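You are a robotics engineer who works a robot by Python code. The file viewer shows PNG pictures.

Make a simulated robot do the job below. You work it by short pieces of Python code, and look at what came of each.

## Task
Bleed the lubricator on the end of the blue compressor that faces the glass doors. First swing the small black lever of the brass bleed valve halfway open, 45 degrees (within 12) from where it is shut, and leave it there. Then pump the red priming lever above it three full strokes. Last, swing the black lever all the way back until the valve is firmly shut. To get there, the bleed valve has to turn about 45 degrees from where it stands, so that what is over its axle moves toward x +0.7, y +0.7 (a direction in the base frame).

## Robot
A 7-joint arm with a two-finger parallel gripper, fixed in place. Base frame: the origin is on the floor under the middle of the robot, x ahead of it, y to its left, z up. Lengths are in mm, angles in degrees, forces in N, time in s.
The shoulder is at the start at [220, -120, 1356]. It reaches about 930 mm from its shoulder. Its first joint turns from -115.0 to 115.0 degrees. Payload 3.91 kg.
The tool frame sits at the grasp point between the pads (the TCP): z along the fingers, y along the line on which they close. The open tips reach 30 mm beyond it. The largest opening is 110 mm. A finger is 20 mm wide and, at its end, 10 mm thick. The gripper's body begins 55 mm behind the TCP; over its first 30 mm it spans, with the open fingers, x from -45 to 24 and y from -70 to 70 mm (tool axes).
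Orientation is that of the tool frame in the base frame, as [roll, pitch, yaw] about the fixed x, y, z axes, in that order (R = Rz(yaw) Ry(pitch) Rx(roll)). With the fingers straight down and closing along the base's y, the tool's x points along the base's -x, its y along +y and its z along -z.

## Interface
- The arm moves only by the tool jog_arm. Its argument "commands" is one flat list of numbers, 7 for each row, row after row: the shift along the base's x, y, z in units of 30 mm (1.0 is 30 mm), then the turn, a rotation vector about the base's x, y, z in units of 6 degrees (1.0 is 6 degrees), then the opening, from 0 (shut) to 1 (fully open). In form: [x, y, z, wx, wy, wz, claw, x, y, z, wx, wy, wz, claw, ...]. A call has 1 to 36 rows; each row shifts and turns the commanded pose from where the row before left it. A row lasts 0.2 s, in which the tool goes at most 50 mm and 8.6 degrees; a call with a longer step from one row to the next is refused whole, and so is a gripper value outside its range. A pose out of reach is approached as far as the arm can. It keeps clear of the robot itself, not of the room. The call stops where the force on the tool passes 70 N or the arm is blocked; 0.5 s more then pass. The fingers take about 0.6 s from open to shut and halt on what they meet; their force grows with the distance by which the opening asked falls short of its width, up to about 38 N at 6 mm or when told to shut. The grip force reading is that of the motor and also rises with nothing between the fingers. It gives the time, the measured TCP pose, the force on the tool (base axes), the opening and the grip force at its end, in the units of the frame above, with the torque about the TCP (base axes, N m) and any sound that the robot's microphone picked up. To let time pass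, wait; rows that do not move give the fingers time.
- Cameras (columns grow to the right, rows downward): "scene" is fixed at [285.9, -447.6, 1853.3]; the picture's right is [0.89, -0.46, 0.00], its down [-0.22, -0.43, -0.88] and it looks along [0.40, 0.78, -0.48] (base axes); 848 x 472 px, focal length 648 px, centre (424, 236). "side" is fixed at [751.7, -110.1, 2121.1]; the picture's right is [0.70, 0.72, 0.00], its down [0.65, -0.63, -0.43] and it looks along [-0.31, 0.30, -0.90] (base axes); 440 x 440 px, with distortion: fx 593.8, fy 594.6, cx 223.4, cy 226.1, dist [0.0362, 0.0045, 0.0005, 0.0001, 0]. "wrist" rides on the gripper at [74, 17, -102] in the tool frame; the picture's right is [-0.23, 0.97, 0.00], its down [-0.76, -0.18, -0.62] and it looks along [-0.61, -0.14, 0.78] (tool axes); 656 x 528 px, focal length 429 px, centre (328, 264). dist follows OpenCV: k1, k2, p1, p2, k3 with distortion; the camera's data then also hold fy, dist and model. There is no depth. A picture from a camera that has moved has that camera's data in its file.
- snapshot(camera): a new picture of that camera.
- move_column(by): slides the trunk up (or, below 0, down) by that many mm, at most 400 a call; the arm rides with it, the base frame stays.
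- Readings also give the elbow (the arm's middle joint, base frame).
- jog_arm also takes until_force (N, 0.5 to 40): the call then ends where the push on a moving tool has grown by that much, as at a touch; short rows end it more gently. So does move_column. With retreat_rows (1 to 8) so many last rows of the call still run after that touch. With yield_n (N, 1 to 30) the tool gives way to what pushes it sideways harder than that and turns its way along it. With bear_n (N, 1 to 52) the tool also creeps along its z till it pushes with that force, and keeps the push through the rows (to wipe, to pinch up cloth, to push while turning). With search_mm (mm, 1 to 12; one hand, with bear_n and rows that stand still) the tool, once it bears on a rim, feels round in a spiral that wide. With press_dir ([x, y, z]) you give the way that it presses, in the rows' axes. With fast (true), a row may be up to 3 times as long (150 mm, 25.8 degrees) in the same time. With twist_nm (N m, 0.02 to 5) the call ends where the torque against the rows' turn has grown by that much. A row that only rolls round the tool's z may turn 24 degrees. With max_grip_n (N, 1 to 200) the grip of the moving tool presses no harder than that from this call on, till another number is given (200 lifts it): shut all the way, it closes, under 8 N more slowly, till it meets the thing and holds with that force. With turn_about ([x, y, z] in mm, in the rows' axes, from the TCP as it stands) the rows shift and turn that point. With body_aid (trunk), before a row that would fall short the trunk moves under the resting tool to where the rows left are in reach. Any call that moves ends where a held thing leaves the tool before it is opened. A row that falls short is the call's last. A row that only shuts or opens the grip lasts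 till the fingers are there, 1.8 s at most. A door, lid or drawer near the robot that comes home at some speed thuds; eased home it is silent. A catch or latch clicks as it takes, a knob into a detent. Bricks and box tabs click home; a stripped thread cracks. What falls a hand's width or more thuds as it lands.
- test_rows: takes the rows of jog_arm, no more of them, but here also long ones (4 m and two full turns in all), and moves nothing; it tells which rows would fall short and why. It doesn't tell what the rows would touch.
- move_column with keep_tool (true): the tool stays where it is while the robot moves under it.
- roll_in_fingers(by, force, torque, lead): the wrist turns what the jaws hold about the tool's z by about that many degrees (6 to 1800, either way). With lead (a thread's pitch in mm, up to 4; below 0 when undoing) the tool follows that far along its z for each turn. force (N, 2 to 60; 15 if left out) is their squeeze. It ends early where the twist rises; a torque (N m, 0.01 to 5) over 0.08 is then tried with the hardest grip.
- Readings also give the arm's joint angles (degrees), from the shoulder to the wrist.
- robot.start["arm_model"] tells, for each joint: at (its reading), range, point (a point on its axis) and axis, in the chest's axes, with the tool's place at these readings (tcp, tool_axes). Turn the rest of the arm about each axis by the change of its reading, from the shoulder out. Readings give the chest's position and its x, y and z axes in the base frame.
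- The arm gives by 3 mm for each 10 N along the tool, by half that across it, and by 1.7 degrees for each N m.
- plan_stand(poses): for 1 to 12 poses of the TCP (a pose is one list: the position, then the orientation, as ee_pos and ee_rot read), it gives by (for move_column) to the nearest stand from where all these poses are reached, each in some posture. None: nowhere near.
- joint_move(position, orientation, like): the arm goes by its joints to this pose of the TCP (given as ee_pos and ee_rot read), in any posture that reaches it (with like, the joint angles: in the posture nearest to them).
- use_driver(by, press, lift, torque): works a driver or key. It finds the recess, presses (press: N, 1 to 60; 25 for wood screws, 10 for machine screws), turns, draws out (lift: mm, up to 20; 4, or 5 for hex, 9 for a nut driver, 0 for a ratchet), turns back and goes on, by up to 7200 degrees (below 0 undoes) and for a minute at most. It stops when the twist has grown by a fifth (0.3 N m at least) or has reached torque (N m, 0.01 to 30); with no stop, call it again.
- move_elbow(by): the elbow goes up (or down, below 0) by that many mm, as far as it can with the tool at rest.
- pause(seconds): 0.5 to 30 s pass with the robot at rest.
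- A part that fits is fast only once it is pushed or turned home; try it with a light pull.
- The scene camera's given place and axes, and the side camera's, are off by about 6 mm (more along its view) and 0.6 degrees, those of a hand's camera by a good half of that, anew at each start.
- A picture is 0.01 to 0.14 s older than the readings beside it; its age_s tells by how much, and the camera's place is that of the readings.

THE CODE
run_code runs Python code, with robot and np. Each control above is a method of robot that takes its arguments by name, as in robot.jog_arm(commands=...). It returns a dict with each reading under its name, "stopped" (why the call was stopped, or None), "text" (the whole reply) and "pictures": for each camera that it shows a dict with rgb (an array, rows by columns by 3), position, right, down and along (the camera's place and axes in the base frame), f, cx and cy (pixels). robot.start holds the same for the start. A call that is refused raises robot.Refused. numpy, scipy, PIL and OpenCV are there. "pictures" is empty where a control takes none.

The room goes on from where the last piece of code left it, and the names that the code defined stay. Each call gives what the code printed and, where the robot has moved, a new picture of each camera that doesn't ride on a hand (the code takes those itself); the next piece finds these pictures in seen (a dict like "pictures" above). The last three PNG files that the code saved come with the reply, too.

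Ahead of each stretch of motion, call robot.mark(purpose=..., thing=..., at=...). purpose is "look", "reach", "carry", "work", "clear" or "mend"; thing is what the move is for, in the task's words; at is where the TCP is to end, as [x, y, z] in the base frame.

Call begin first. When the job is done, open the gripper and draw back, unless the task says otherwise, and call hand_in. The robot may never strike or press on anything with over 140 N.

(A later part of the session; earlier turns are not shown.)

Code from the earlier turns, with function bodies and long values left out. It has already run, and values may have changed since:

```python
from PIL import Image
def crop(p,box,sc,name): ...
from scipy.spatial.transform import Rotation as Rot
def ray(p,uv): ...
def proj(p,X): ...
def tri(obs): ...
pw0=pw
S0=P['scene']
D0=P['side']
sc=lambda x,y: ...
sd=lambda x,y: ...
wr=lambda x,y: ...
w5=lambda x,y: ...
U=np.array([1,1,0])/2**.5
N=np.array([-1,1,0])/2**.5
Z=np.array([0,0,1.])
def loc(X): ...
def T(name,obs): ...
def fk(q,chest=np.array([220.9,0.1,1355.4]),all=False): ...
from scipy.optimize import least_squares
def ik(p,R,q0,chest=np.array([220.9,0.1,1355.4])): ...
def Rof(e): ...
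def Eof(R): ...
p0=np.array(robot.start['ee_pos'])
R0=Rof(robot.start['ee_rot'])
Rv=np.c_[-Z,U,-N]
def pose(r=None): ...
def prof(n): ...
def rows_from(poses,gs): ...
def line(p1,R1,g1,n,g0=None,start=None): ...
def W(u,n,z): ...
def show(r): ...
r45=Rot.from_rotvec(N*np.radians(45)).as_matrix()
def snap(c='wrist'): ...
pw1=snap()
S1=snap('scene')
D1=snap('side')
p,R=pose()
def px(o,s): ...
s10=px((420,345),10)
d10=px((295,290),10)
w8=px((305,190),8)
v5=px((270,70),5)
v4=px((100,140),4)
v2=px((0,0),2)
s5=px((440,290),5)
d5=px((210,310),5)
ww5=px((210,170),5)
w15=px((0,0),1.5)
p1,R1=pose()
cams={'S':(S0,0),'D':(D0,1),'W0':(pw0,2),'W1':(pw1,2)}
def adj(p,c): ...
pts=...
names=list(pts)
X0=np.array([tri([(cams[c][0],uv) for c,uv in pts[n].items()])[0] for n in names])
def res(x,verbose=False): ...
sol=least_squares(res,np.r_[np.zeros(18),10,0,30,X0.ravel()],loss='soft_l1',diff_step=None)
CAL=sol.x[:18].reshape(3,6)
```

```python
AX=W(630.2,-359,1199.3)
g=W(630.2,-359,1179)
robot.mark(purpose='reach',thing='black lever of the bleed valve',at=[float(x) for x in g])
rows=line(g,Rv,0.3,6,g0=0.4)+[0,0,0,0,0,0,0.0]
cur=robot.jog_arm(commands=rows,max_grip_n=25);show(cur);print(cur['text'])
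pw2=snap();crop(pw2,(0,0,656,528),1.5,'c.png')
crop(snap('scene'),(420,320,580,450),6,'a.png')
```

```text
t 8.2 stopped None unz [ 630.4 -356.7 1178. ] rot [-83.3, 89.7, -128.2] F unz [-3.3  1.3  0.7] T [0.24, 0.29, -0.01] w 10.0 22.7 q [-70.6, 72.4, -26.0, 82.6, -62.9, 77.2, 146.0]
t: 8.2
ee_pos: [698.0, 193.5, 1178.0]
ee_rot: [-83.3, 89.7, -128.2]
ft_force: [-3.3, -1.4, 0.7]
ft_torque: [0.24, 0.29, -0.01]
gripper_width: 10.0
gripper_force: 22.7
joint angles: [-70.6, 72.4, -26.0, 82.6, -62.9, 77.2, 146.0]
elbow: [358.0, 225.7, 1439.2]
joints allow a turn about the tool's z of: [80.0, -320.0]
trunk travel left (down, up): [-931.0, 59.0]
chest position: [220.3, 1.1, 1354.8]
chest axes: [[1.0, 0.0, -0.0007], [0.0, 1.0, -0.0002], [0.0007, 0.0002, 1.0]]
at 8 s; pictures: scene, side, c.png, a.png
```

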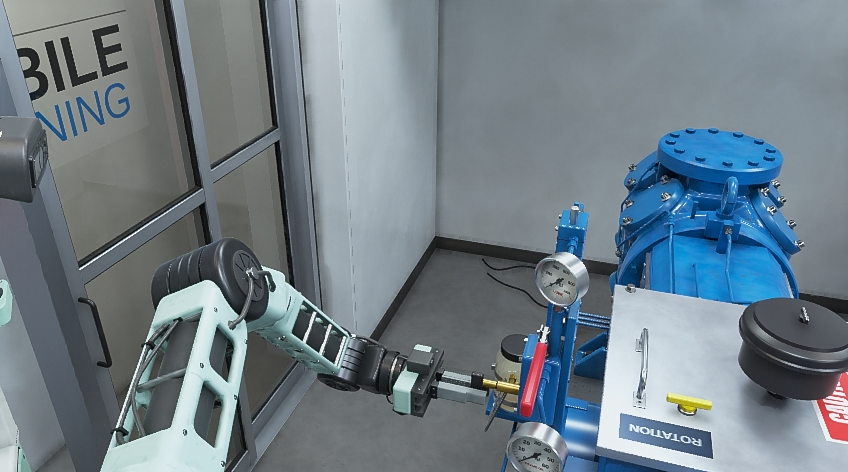

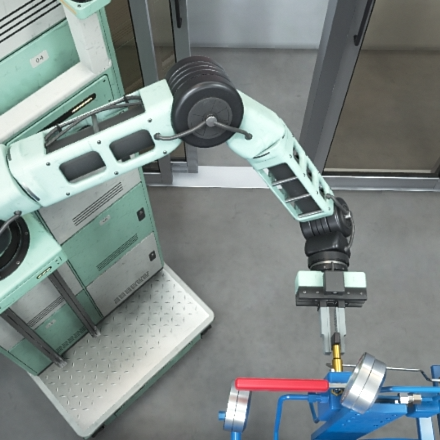

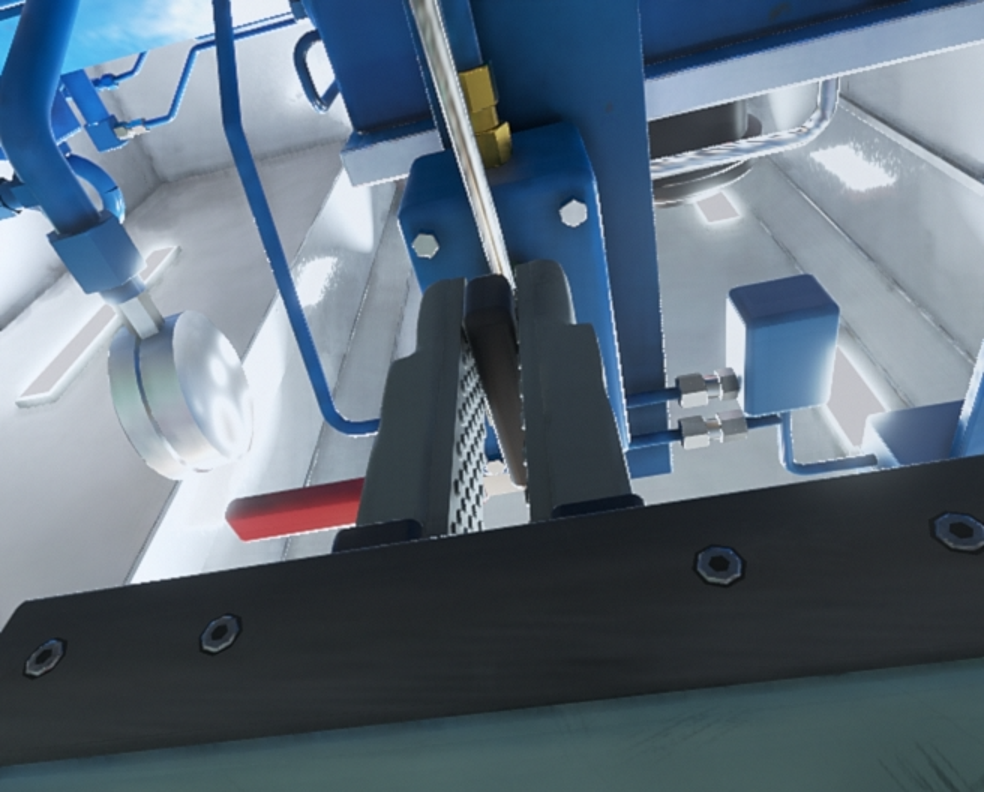

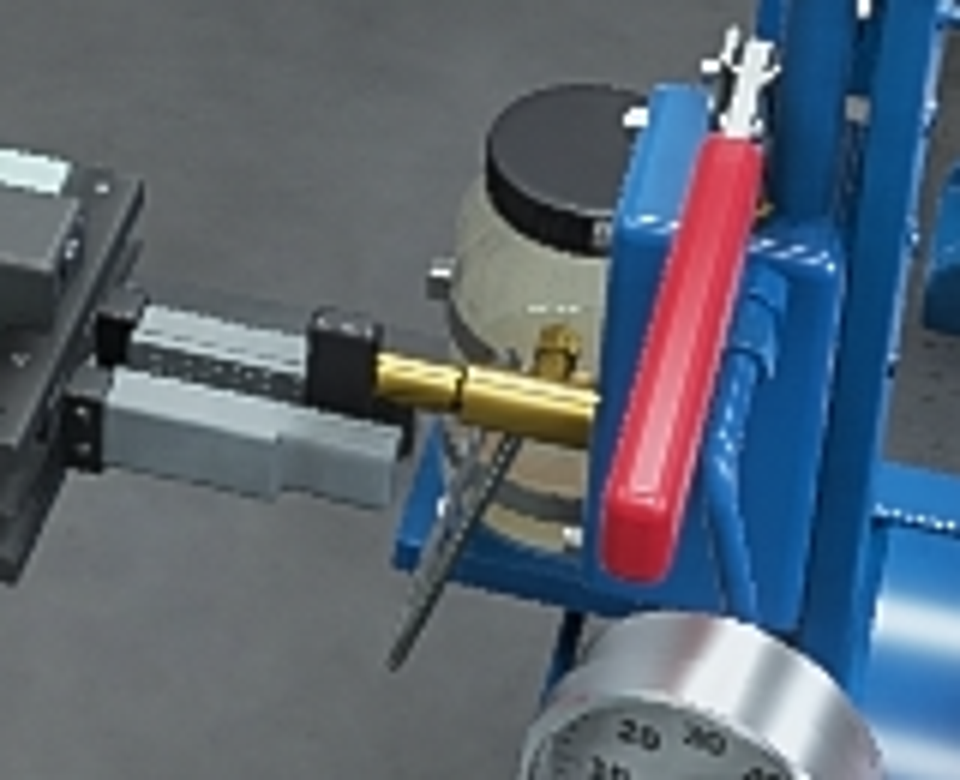

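```python
pg,Rg=pose()
AX=W(630.3,loc(pg)[1],1199.3)
robot.mark(purpose='work',thing='black lever of the bleed valve',at=[float(x) for x in AX+r45@(pg-AX)])
s=np.diff(prof(10))
rows=[]
for d in s: rows+=[0,0,0]+[float(x) for x in N*46*d/6]+[0.0]
cur=robot.jog_arm(commands=rows,turn_about=[float(x) for x in AX-pg]);show(cur);print(cur['text'])
print('turned',np.degrees(Rot.from_matrix(pose()[1]@Rg.T).as_rotvec())@np.c_[U,N,Z])
pw3=snap();crop(pw3,(0,0,656,528),1.5,'c.png')
crop(snap('scene'),(420,320,580,450),6,'a.png')
crop(snap('side'),(295,290,375,380),10,'b.png')
```

```text
t 10.4 stopped None unz [ 614.8 -356.3 1186.4] rot [-90.1, 43.9, -135.1] F unz [-1.4  1.7 -4.7] T [0.09, 0.01, -0.03] w 9.9 22.7 q [-68.7, 69.1, -21.4, 86.9, -67.0, 79.6, 103.7]
t: 10.4
ee_pos: [686.7, 182.8, 1186.4]
ee_rot: [-90.1, 43.9, -135.1]
ft_force: [-2.2, 0.2, -4.7]
ft_torque: [0.09, 0.01, -0.03]
gripper_width: 9.9
gripper_force: 22.7
joint angles: [-68.7, 69.1, -21.4, 86.9, -67.0, 79.6, 103.7]
elbow: [367.4, 220.1, 1459.5]
joints allow a turn about the tool's z of: [130.0, -280.0]
trunk travel left (down, up): [-931.0, 59.0]
chest position: [220.5, 1.2, 1354.7]
chest axes: [[1.0, 0.0, -0.0008], [0.0, 1.0, -0.0003], [0.0008, 0.0003, 1.0]]
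turned [ 0.07354193 45.80206934 -0.10890218]
at 10 s; pictures: scene, side, c.png, a.png, b.png
```

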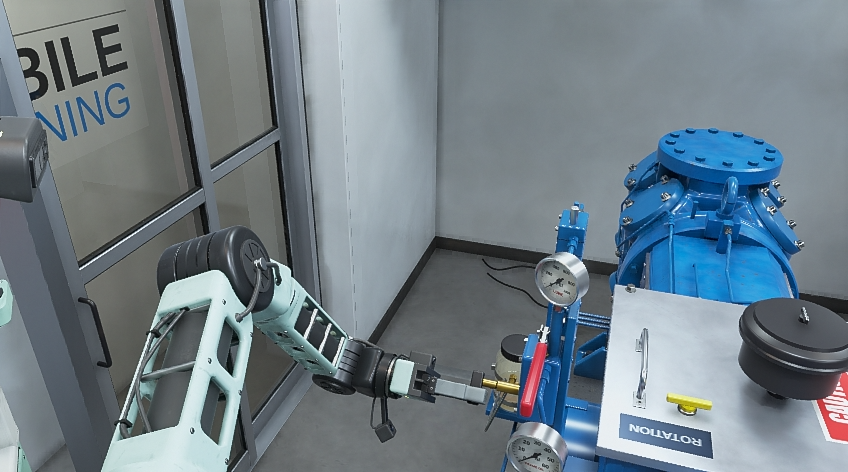

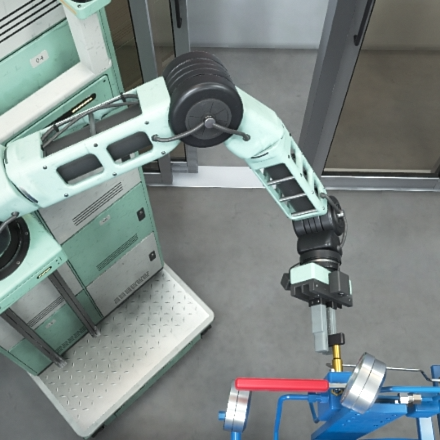

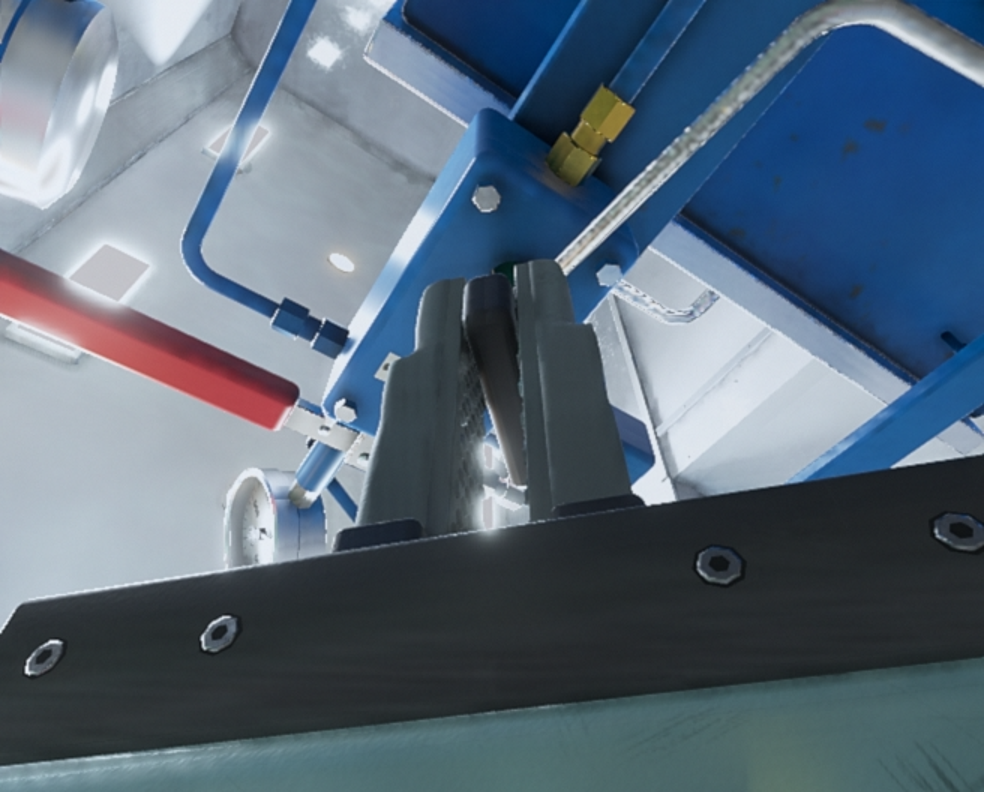

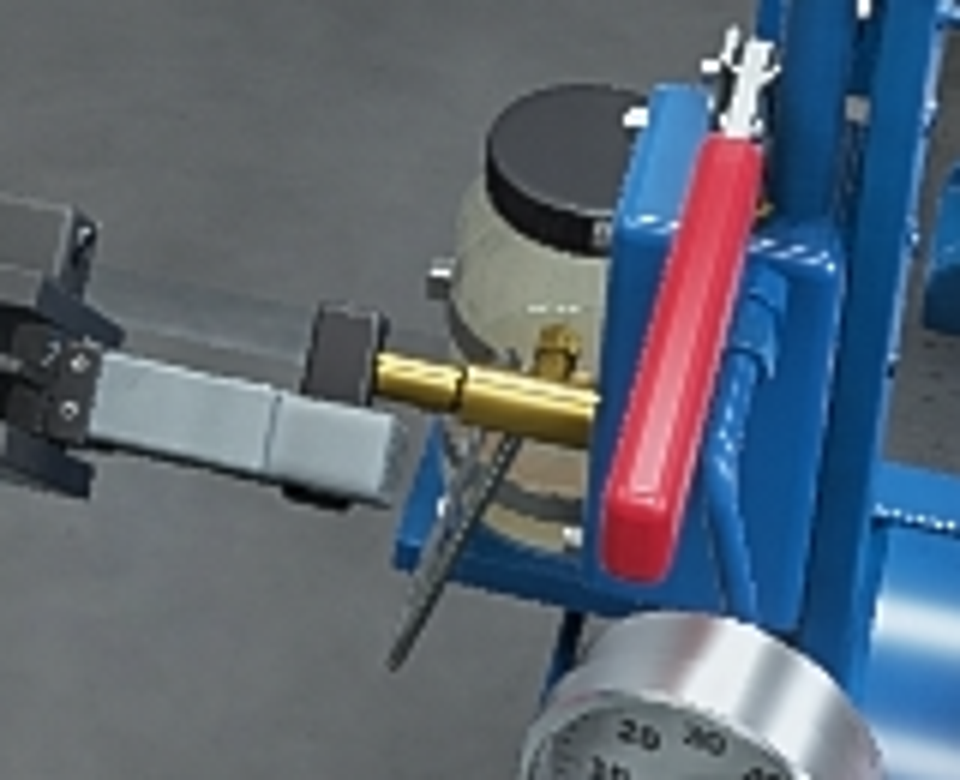

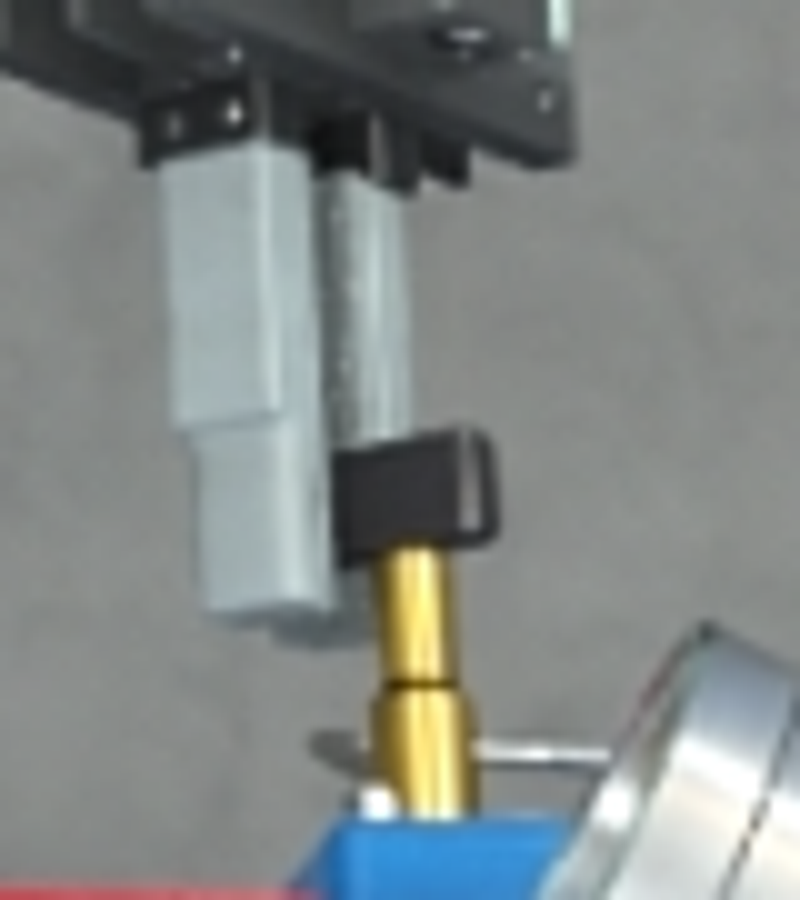

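```python
pv45,Rv45=pose()
Sc=adj(S0,CAL[0]);Dc=adj(D0,CAL[1]);wc=lambda p:adj(p,CAL[2])
T('pipe bend',[(wc(pw2),w15(335,422)),(wc(pw3),w15(191,258)),(Dc,d5(357,443)),(Sc,s5(503,525))])
T('pipe nut end',[(wc(pw3),w15(278,312)),(wc(pw1),v5(82,752)),(Dc,d5(495,438))])
T('red root front top',[(wc(pw3),w15(277,431)),(wc(pw1),v5(290,1005))])
T('red tip front top',[(wc(pw2),w15(243,540)),(wc(pw1),v4(350,623)),(Dc,d5(130,342))])
T('red tip front bottom',[(wc(pw2),w15(225,516)),(wc(pw1),v4(313,563)),(Sc,s5(402,622)),(wc(pw0),ww5(120,410))])
T('gauge back centre',[(wc(pw2),w15(213,385)),(wc(pw1),v4(295,245)),(Dc,d5(185,490))])
T('pivot',[(wc(pw3),w15(364,458)),(wc(pw1),v5(505,937)),(Sc,s5(487,205))])
T('boltUL',[(wc(pw3),w15(344,410)),(wc(pw1),v5(315,850)),(wc(pw0),w8(250,634))])
T('boltLL',[(wc(pw3),w15(486,198)),(wc(pw2),w15(425,245)),(wc(pw1),v5(129,184))])
def rN(a): return Rot.from_rotvec(N*np.radians(a)).as_matrix()
Rr=rN(90)@Rv
PV=W(630.5,-448,1309.3);gr=W(520,-448,1309.3)
for a in(-25,0,20,40):
    print(a,loc(PV+rN(a)@(gr-PV)),ik(PV+rN(a)@(gr-PV),rN(a)@Rr,np.array(cur['joint angles'])))
```

```text
pipe bend [ 713.1   44.3 1274.1] unz [ 535.6 -472.9 1274.1] [3.1, 1.7, 0.4, 4.7]
pipe nut end [ 736.9   71.8 1274.1] unz [ 571.8 -470.3 1274.1] [1.3, 0.9, 1.7]
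red root front top [ 745.6   92.5 1324.3] unz [ 592.6 -461.8 1324.3] [0.9, 0.9]
red tip front top [ 655.4   11.7 1318.5] unz [ 471.7 -455.2 1318.5] [0.6, 0.8, 0.3]
red tip front bottom [ 655.6   10.3 1301.8] unz [ 470.9 -456.3 1301.8] [0.8, 0.6, 0.4, 0.6]
gauge back centre [ 684.6    5.2 1243.4] unz [ 487.8 -480.4 1243.4] [2.2, 0.7, 1.7]
pivot [ 764.4  125.6 1309.9] unz [ 629.3 -451.7 1309.9] [1.3, 1.3, 0.6]
boltUL [ 734.9  123.6 1273.5] unz [ 607.1 -432.3 1273.5] [1.4, 1.1, 0.5]
boltLL [ 735.2  122.7 1180. ] unz [ 606.6 -433.1 1180. ] [0.3, 0.8, 1.0]
-25 [ 530.4 -448.  1262.6] (array([-65.61524623,  53.99189696, -26.63275184, 111.6484266 ,
       -79.13152322,  71.11828582,  94.91855386]), np.float64(0.004127007242848648))
0 [ 520.  -448.  1309.3] (array([-65.86637089,  46.56517295, -26.81096622, 115.20926138,
       -81.10289103,  72.88585455,  66.87119036]), np.float64(0.0065940796471813685))
20 [ 526.7 -448.  1347.1] (array([-65.7549564 ,  41.82382395, -26.95731078, 114.320097  ,
       -81.76386452,  74.35809972,  41.74642317]), np.float64(0.010155375735895679))
40 [ 545.9 -448.  1380.3] (array([-65.00900701,  39.20443686, -26.61325377, 110.22029622,
       -81.71016214,  75.65412249,  15.43657949]), np.float64(0.013847637831938753))
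at 10 s; pictures: none, as the robot has not moved
```

```python
from scipy.special import comb
def bez(ctrl,n):
    ctrl=np.array(ctrl);k=len(ctrl)-1;t=np.linspace(0,1,400)
    C=sum(comb(k,i)*((1-t)**(k-i)*t**i)[:,None]*ctrl[i] for i in range(k+1))
    L=np.r_[0,np.cumsum(np.linalg.norm(np.diff(C,axis=0),axis=1))];s=prof(n)
    return np.array([np.interp(s*L[-1],L,C[:,j]) for j in range(3)]).T,s
def curve(ctrl,A,B,n,s0,s1):
    C,s=bez(ctrl,n);rv=Rot.from_matrix(B@A.T).as_rotvec()
    x=np.clip((s-s0)/(s1-s0),0,1)
    return [(c,Rot.from_rotvec(rv*t).as_matrix()@A) for c,t in zip(C,x)]
p,R=pose()
prer=W(511,-395,1310)
ps=curve([p,p+N*55,p+N*85,prer+N*90,prer],R,Rr,13,0.2,0.9)
for a,A in ps:print(loc(a))
rows=[0,0,0,0,0,0,0.36]+rows_from(ps,[0.36]*13)
print(np.abs(np.array(rows).reshape(-1,7)).max(0))
print(robot.test_rows(commands=rows)['text'])
robot.mark(purpose='clear',thing='black lever of the bleed valve',at=[float(x) for x in p])
cur=robot.jog_arm(commands=rows[:7]);show(cur)
gr=W(511,-450,1310)
robot.mark(purpose='reach',thing='red priming lever',at=[float(x) for x in gr])
cur=robot.jog_arm(commands=rows[7:]);show(cur)
pw4=snap();crop(pw4,(0,0,656,528),2,'c.png')
S4=snap('scene');D4=snap('side')
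crop(S4,(420,320,580,450),6,'a.png')
crop(D4,(210,290,380,440),6,'b.png')
```

```text
[ 614.8 -356.3 1186.4]
[ 614.8 -352.4 1186.4]
[ 614.7 -340.6 1186.6]
[ 612.5 -321.4 1189.2]
[ 601.5 -303.5 1202.3]
[ 585.4 -299.9 1221.4]
[ 569.2 -304.1 1240.7]
[ 553.8 -312.7 1259. ]
[ 539.5 -325.  1276.1]
[ 526.8 -341.1 1291.2]
[ 516.8 -361.3 1303.1]
[ 512.2 -379.5 1308.6]
[ 511.1 -391.1 1309.9]
[ 511. -395. 1310.]
[0.68041991 0.71003763 0.64101674 0.75753284 0.75557685 0.00138309
 0.36      ]
every row is in reach
t 11.8 stopped None unz [ 614.4 -356.2 1186.7] rot [-90.1, 43.9, -135.0] F unz [ 0.   0.4 -0.4] T [-0.02, 0.0, 0.01] w 40.1 0.0 q [-68.7, 69.0, -21.4, 87.0, -67.0, 79.6, 103.6]
t 14.9 stopped None unz [ 511.  -395.7 1309.8] rot [-90.4, 0.1, -134.8] F unz [-0.3 -0.1  0.3] T [-0.01, -0.02, 0.01] w 40.1 0.0 q [-69.3, 44.4, -22.2, 116.7, -76.8, 78.3, 66.7]
at 15 s; pictures: scene, side, c.png, a.png, b.png
```

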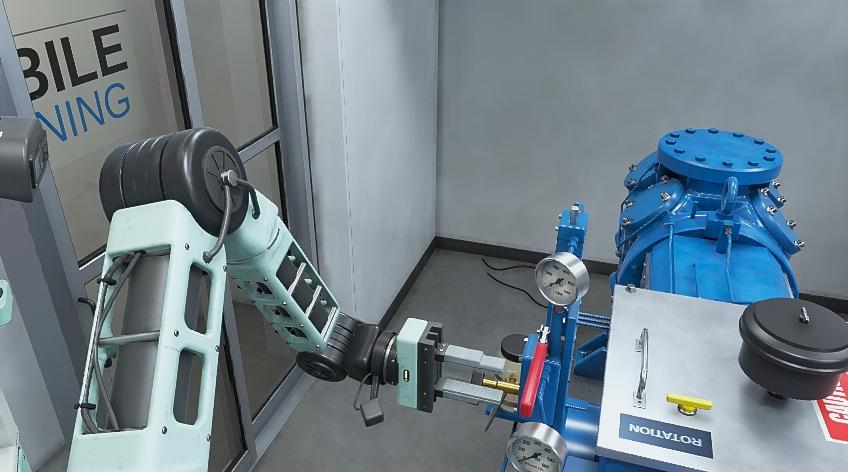

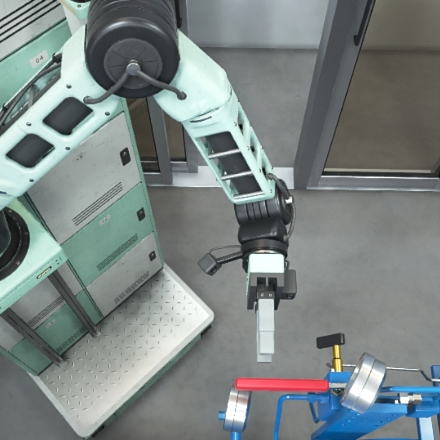

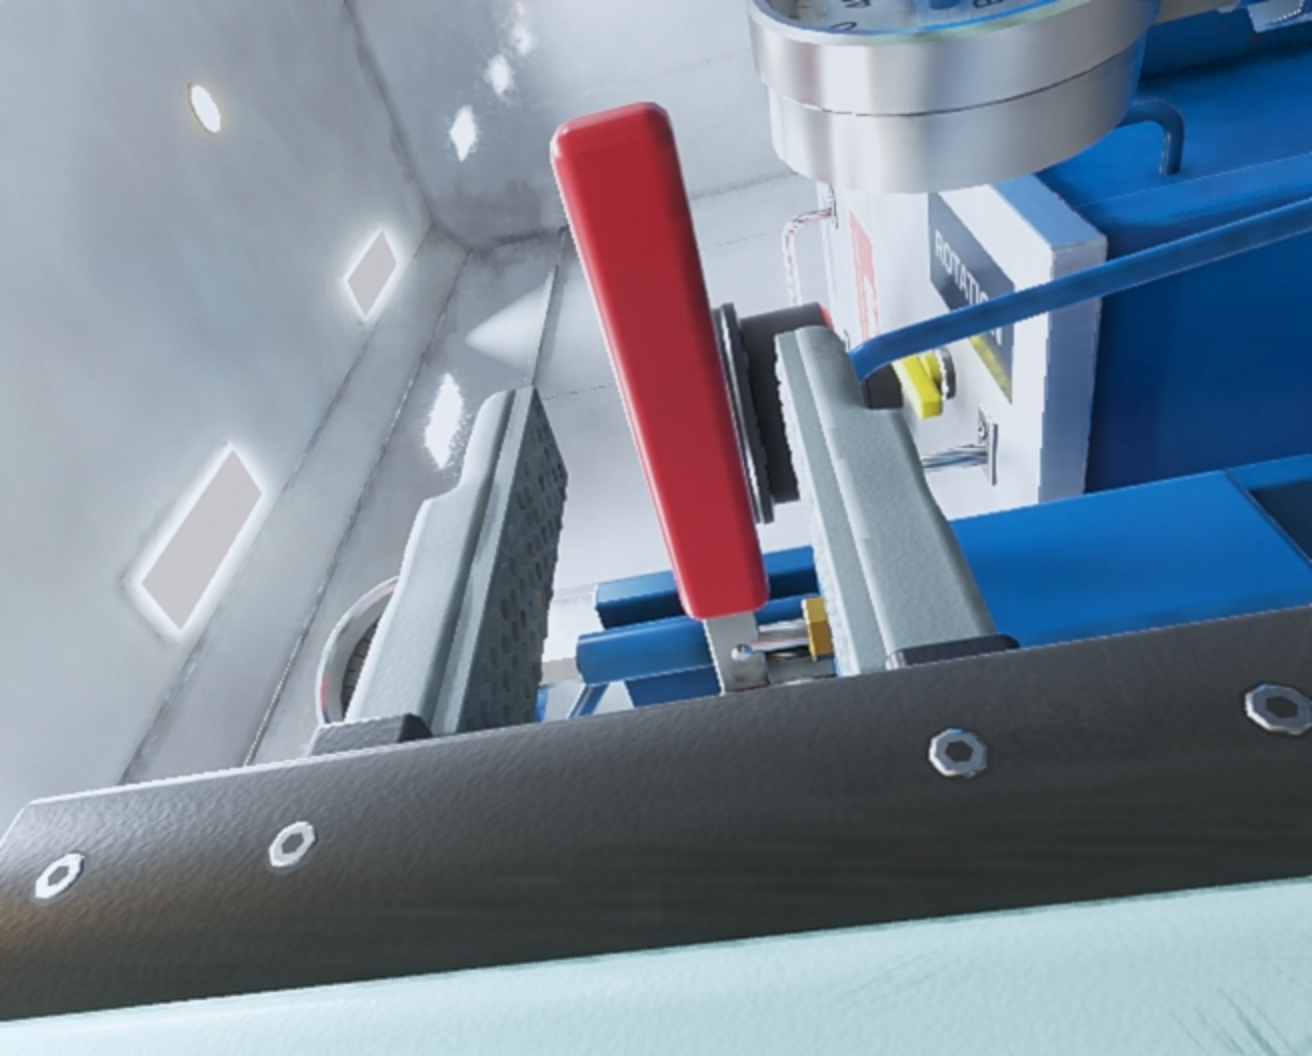

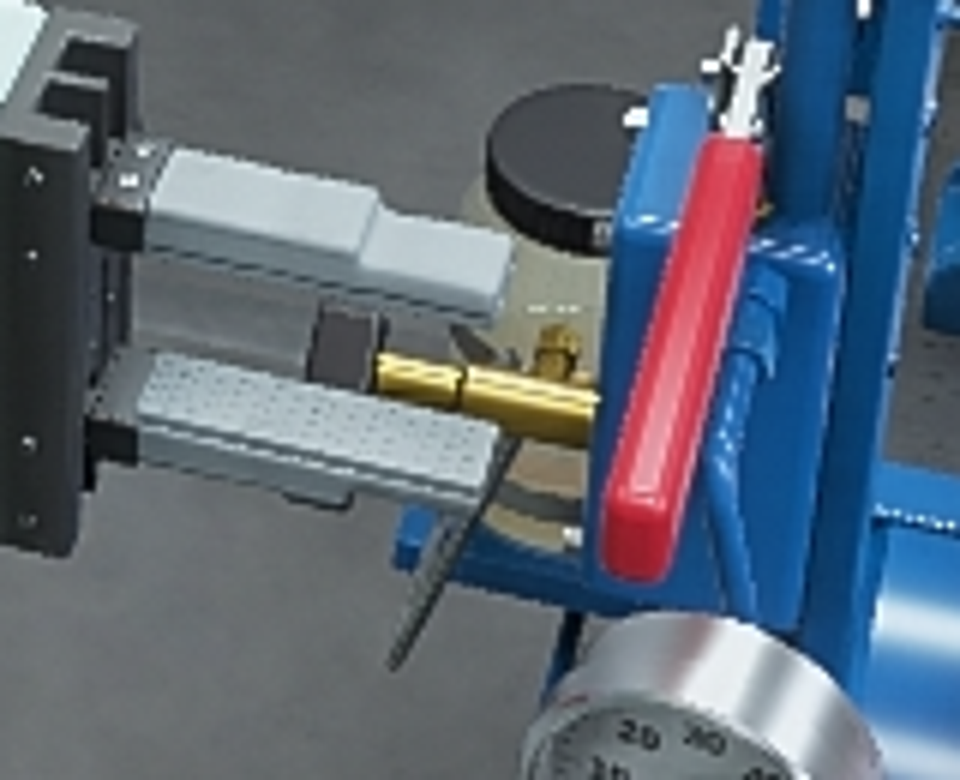

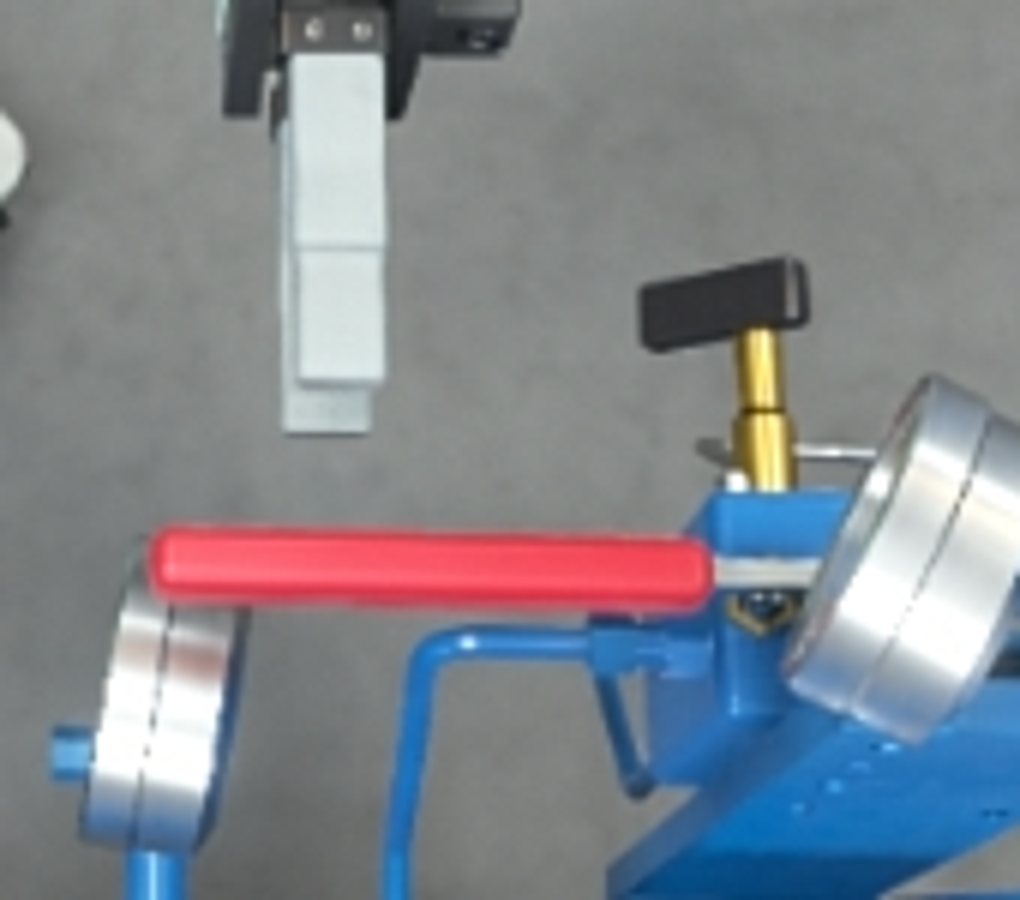

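```python
def onN(p,uv,n):
    o,v=ray(p,uv);return loc(o+v*(n-o@N)/(v@N))
for nm,uv in dict(tiptop=(553,160),tipbot=(668,135),roottop=(690,619),rootbot=(764,608)).items(): print(nm,onN(wc(pw4),v2(*uv),-455.5))
print('pin',onN(wc(pw4),v2(741,652),-455))
from PIL import ImageDraw
def overlay(p,pc,box,s,ang,name):
    crop(p,box,s,name);im=Image.open(name);d=ImageDraw.Draw(im)
    c=W(630.3,0,1199.3)
    V={(i,j,k):c+rN(ang)@W(4.5*i,[-360.5,-378][j],[-35.5,12.5][k]) for i in(-1,1) for j in(0,1) for k in(0,1)}
    for a in V:
        for b in V:
            if sum(x!=y for x,y in zip(a,b))==1:
                d.line([tuple((proj(pc,V[x])+.5-box[:2])*s) for x in(a,b)],fill=(0,255,0))
    im.save(name)
overlay(D4,Dc,(300,320,360,370),14,45,'b.png')
```

```text
tiptop [ 474.2 -455.5 1321.6]
tipbot [ 474.9 -455.5 1300.4]
roottop [ 593.9 -455.5 1320.9]
rootbot [ 594.4 -455.5 1301.2]
pin [ 609.1 -455.  1309.8]
at 15 s; pictures: b.png
```

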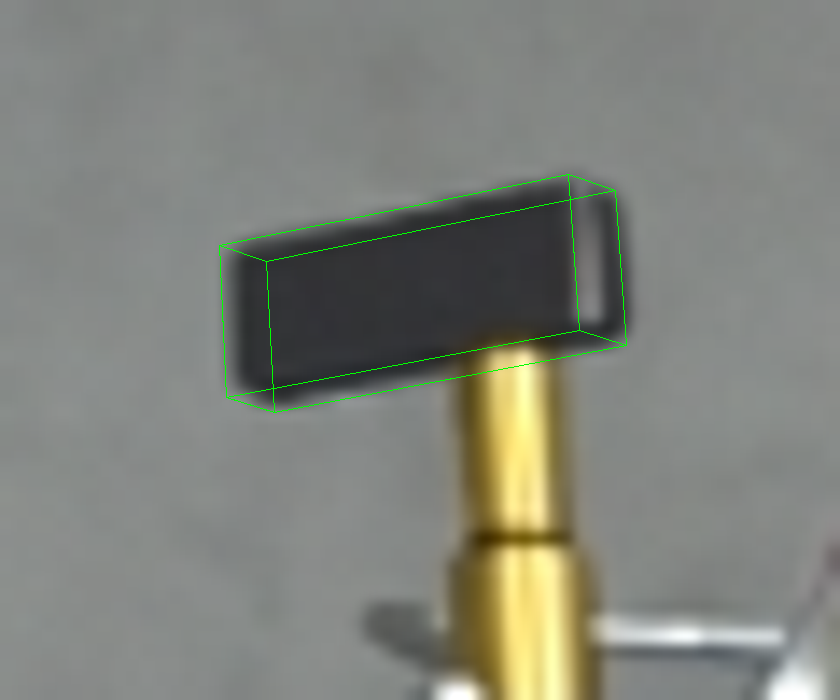

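```python
gr=W(511,-453,1310.5)
robot.mark(purpose='reach',thing='red priming lever',at=[float(x) for x in gr])
rows=line(gr,Rr,0.36,5)+[0,0,0,0,0,0,0.0]
cur=robot.jog_arm(commands=rows,max_grip_n=200);show(cur);print(cur['text'])
pw5=snap();crop(pw5,(0,0,656,528),1.5,'c.png')
```

```text
t 17.0 stopped None unz [ 511.5 -454.  1310.1] rot [-90.0, -0.3, -134.9] F unz [ 0.1 -0.6 -0.1] T [0.05, 0.04, 0.02] w 22.9 38.4 q [-63.5, 45.0, -24.3, 117.1, -83.3, 74.6, 68.1]
t: 17.0
ee_pos: [682.7, 40.6, 1310.1]
ee_rot: [-90.0, -0.3, -134.9]
ft_force: [0.5, -0.4, -0.1]
ft_torque: [0.05, 0.04, 0.02]
gripper_width: 22.9
gripper_force: 38.4
joint angles: [-63.5, 45.0, -24.3, 117.1, -83.3, 74.6, 68.1]
elbow: [362.4, 138.9, 1599.7]
joints allow a turn about the tool's z of: [100.0, -240.0]
trunk travel left (down, up): [-931.0, 59.0]
chest position: [220.6, 0.8, 1354.7]
chest axes: [[1.0, 0.0, -0.0009], [0.0, 1.0, 0.0], [0.0009, 0.0, 1.0]]
at 17 s; pictures: scene, side, c.png
```

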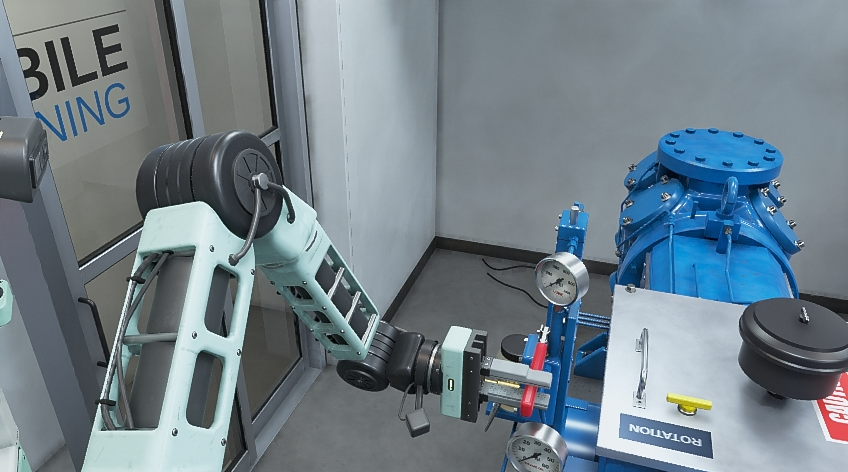

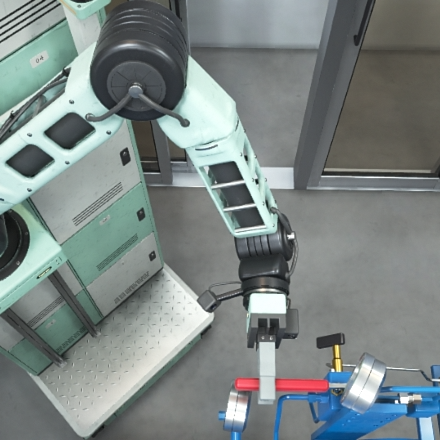

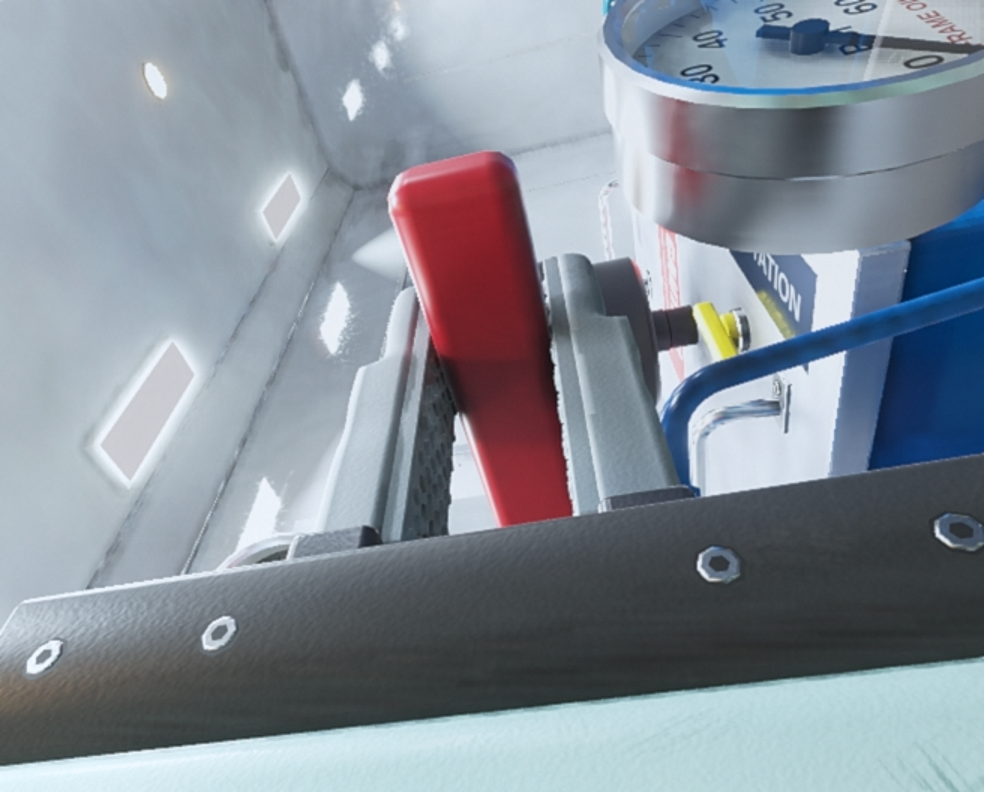

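```python
pr0,Rr0=pose()
PV=W(630,loc(pr0)[1],1309.8)
def lever_ang():
    p,R=pose();d=loc(p)-loc(PV)
    return round(float(np.degrees(np.arctan2(d[2],-d[0]))),2),round(float(np.degrees(Rot.from_matrix(R@Rr0.T).as_rotvec())@N),2)
def arc(steps,centre,**kw):
    global cur
    rows=[]
    for d in steps: rows+=[0,0,0]+[float(x) for x in N*d/6]+[0.0]
    cur=robot.jog_arm(commands=rows,turn_about=[float(x) for x in centre-pose()[0]],**kw);show(cur)
robot.mark(purpose='work',thing='red priming lever',at=[float(x) for x in PV+rN(35)@(pr0-PV)])
arc([1.25]*32,PV,until_force=16);print(cur['text']);print(lever_ang())
pw6=snap();crop(pw6,(0,0,656,528),1.5,'c.png')
crop(snap('scene'),(440,240,620,440),5,'a.png')
```

```text
t 23.3 stopped stopped in row 29: the force on the tool changed by as much as was asked; the commanded pose now lies on the row's line, as far along as the tool got unz [ 530.1 -454.  1371.9] rot [-90.1, -32.1, -135.1] F unz [-4.1  0.1 -6. ] T [0.26, -0.11, -0.01] w 22.6 37.7 q [-63.3, 38.0, -24.6, 113.7, -83.5, 76.5, 26.3]
t: 23.3
ee_pos: [695.9, 53.8, 1371.9]
ee_rot: [-90.1, -32.1, -135.1]
ft_force: [-3.0, -2.8, -6.0]
ft_torque: [0.26, -0.11, -0.01]
gripper_width: 22.6
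gripper_force: 37.7
joint angles: [-63.3, 38.0, -24.6, 113.7, -83.5, 76.5, 26.3]
elbow: [351.6, 109.3, 1635.8]
joints allow a turn about the tool's z of: [140.0, -190.0]
trunk travel left (down, up): [-930.0, 60.0]
chest position: [220.2, 0.5, 1355.2]
chest axes: [[1.0, 0.0, -0.0008], [0.0, 1.0, 0.0001], [0.0008, -0.0001, 1.0]]
heard: thud
stopped in row 29: the force on the tool changed by as much as was asked; the commanded pose now lies on the row's line, as far along as the tool got
(31.87, 31.8)
at 24 s; pictures: scene, side, c.png, a.png
```

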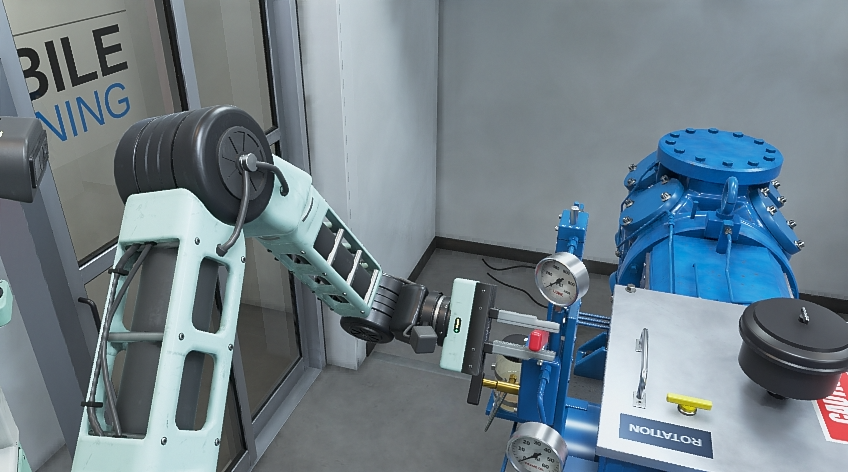

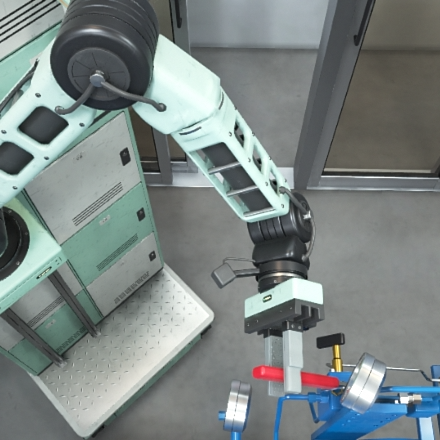

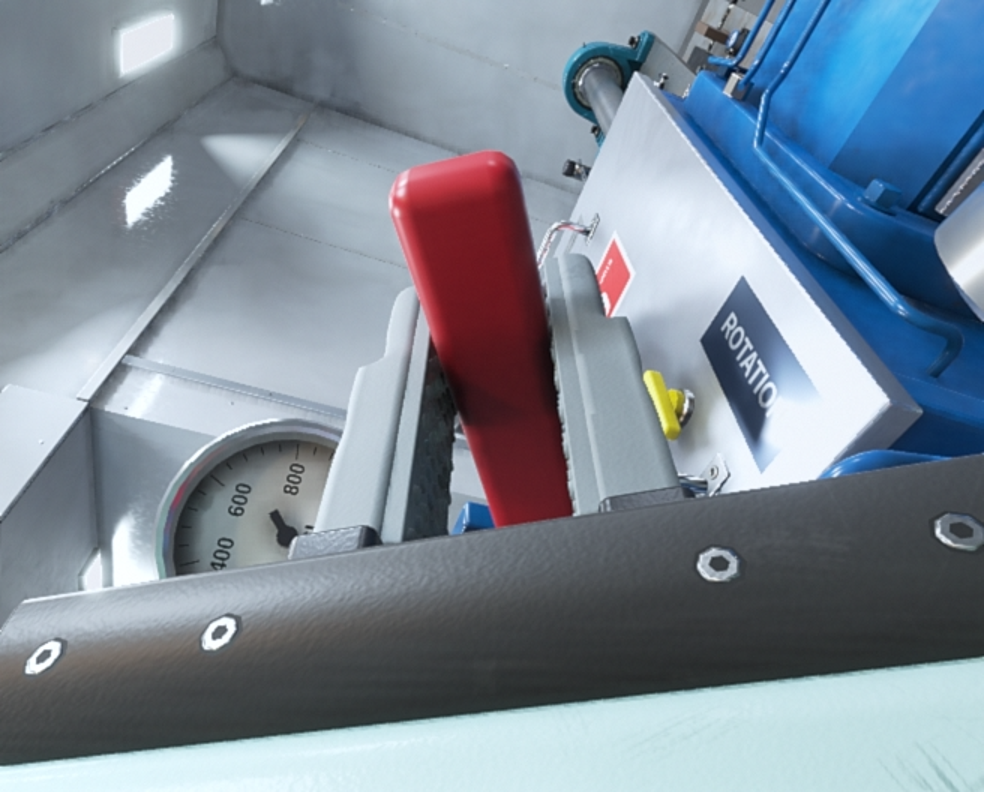

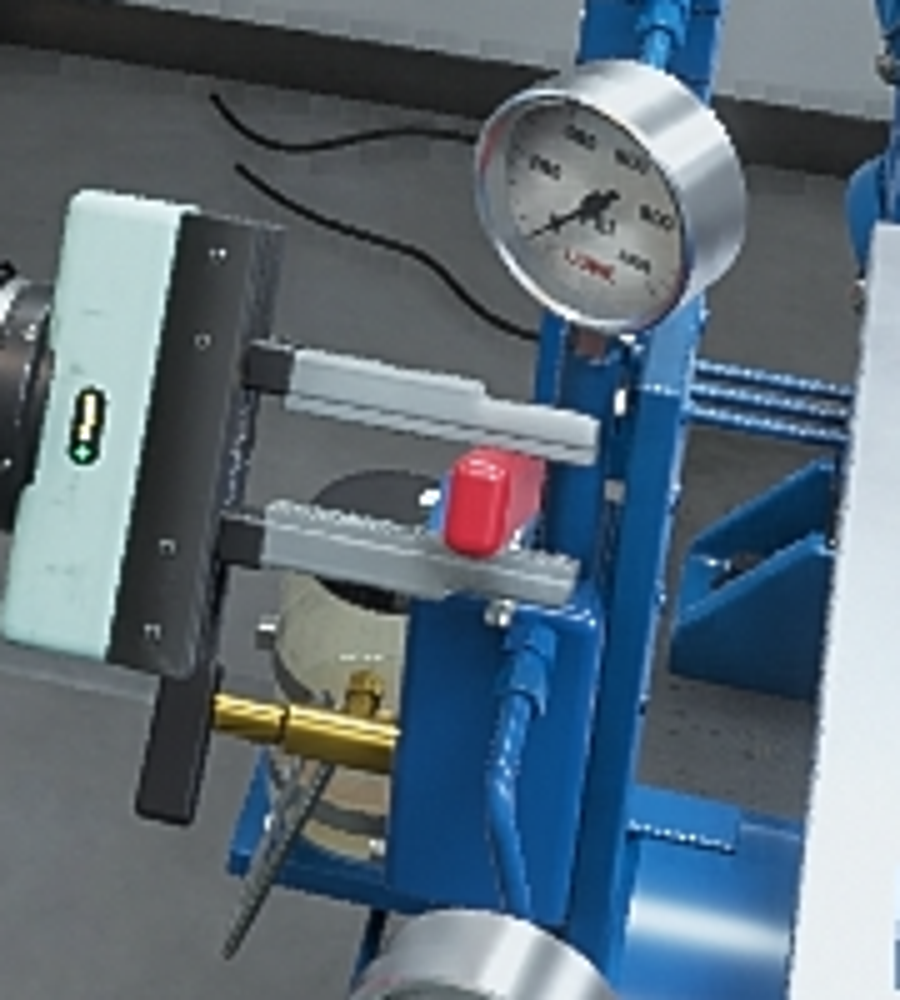

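```python
robot.mark(purpose='work',thing='red priming lever',at=[float(x) for x in pr0])
steps=[-1.2]+[-2.4]*11+[-1.8,-1.3]+[-0.9]*6
print(sum(steps))
arc(steps,PV,until_force=22);print(cur['text']);print(lever_ang())
pw7=snap();crop(pw7,(0,0,656,528),1.5,'c.png')
```

```text
-36.1
t 28.5 stopped stopped in row 20: the force on the tool changed by as much as was asked; the commanded pose now lies on the row's line, as far along as the tool got unz [ 512.7 -454.2 1310.3] rot [-89.4, 1.9, -135.0] F unz [-1.9 -0.1  2.6] T [-0.3, 0.31, -0.05] w 23.2 38.3 q [-63.7, 45.3, -24.7, 116.8, -83.2, 74.6, 70.1]
t: 28.5
ee_pos: [683.7, 41.3, 1310.3]
ee_rot: [-89.4, 1.9, -135.0]
ft_force: [-1.3, -1.4, 2.6]
ft_torque: [-0.3, 0.31, -0.05]
gripper_width: 23.2
gripper_force: 38.3
joint angles: [-63.7, 45.3, -24.7, 116.8, -83.2, 74.6, 70.1]
elbow: [365.6, 137.4, 1597.3]
joints allow a turn about the tool's z of: [100.0, -240.0]
trunk travel left (down, up): [-931.0, 59.0]
chest position: [220.1, 0.6, 1354.7]
chest axes: [[1.0, 0.0, -0.0007], [0.0, 1.0, 0.0], [0.0007, 0.0, 1.0]]
stopped in row 20: the force on the tool changed by as much as was asked; the commanded pose now lies on the row's line, as far along as the tool got
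(0.24, -2.2)
at 29 s; pictures: scene, side, c.png
```

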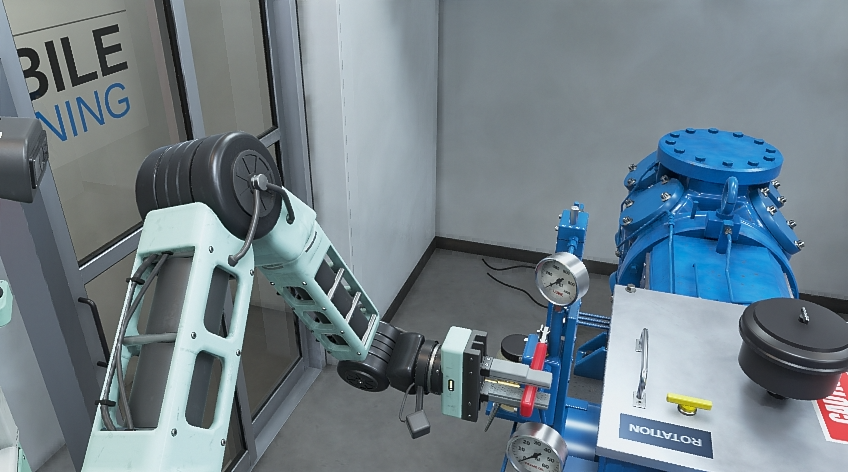

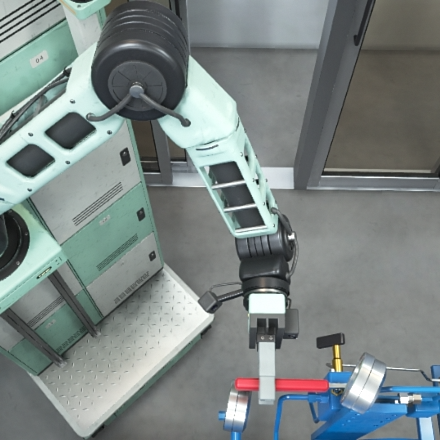

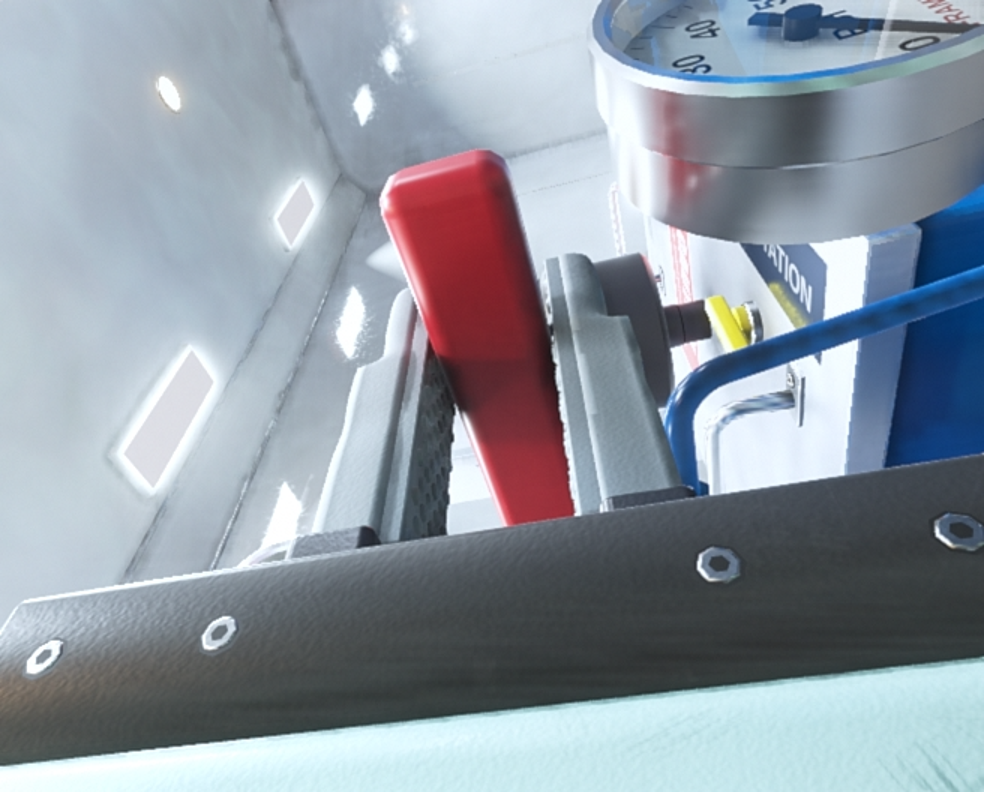

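```python
def LP(a): return PV+rN(a)@(pr0-PV),rN(a)@Rr0
def half(a0,a1,n=10,start=None):
    global cur
    t=np.linspace(0,1,n+1);s=(1-np.cos(np.pi*t))/2
    ps=[LP(a0+(a1-a0)*x) for x in s]
    if start is not None: ps[0]=start
    cur=robot.jog_arm(commands=rows_from(ps,[0.0]*n));show(cur);print(lever_ang(),[l for l in cur['text'].split('\n') if 'heard' in l])
robot.mark(purpose='work',thing='red priming lever',at=[float(x) for x in LP(32)[0]])
half(0,33.3,start=pose())
pw8=snap();crop(pw8,(0,0,656,528),1.5,'c.png')
if cur['stopped'] is None:
    robot.mark(purpose='work',thing='red priming lever',at=[float(x) for x in pr0])
    half(33.3,-0.7)
```

```text
t 30.9 stopped None unz [ 530.5 -454.7 1373.5] rot [-90.4, -32.1, -135.0] F unz [ -3.4   0.3 -15. ] T [0.26, -0.2, 0.03] w 22.8 38.4 q [-63.3, 37.8, -24.6, 113.5, -83.1, 76.4, 25.9]
(32.63, 31.8) ['heard: thud']
t 33.1 stopped None unz [ 512.7 -453.5 1310.2] rot [-90.5, 0.3, -134.7] F unz [ 2.  -1.8  4.6] T [-0.29, 0.6, 0.0] w 22.8 37.7 q [-63.7, 44.7, -24.5, 117.3, -83.3, 73.9, 68.6]
(0.2, -0.6) []
at 33 s; pictures: scene, side, c.png
```

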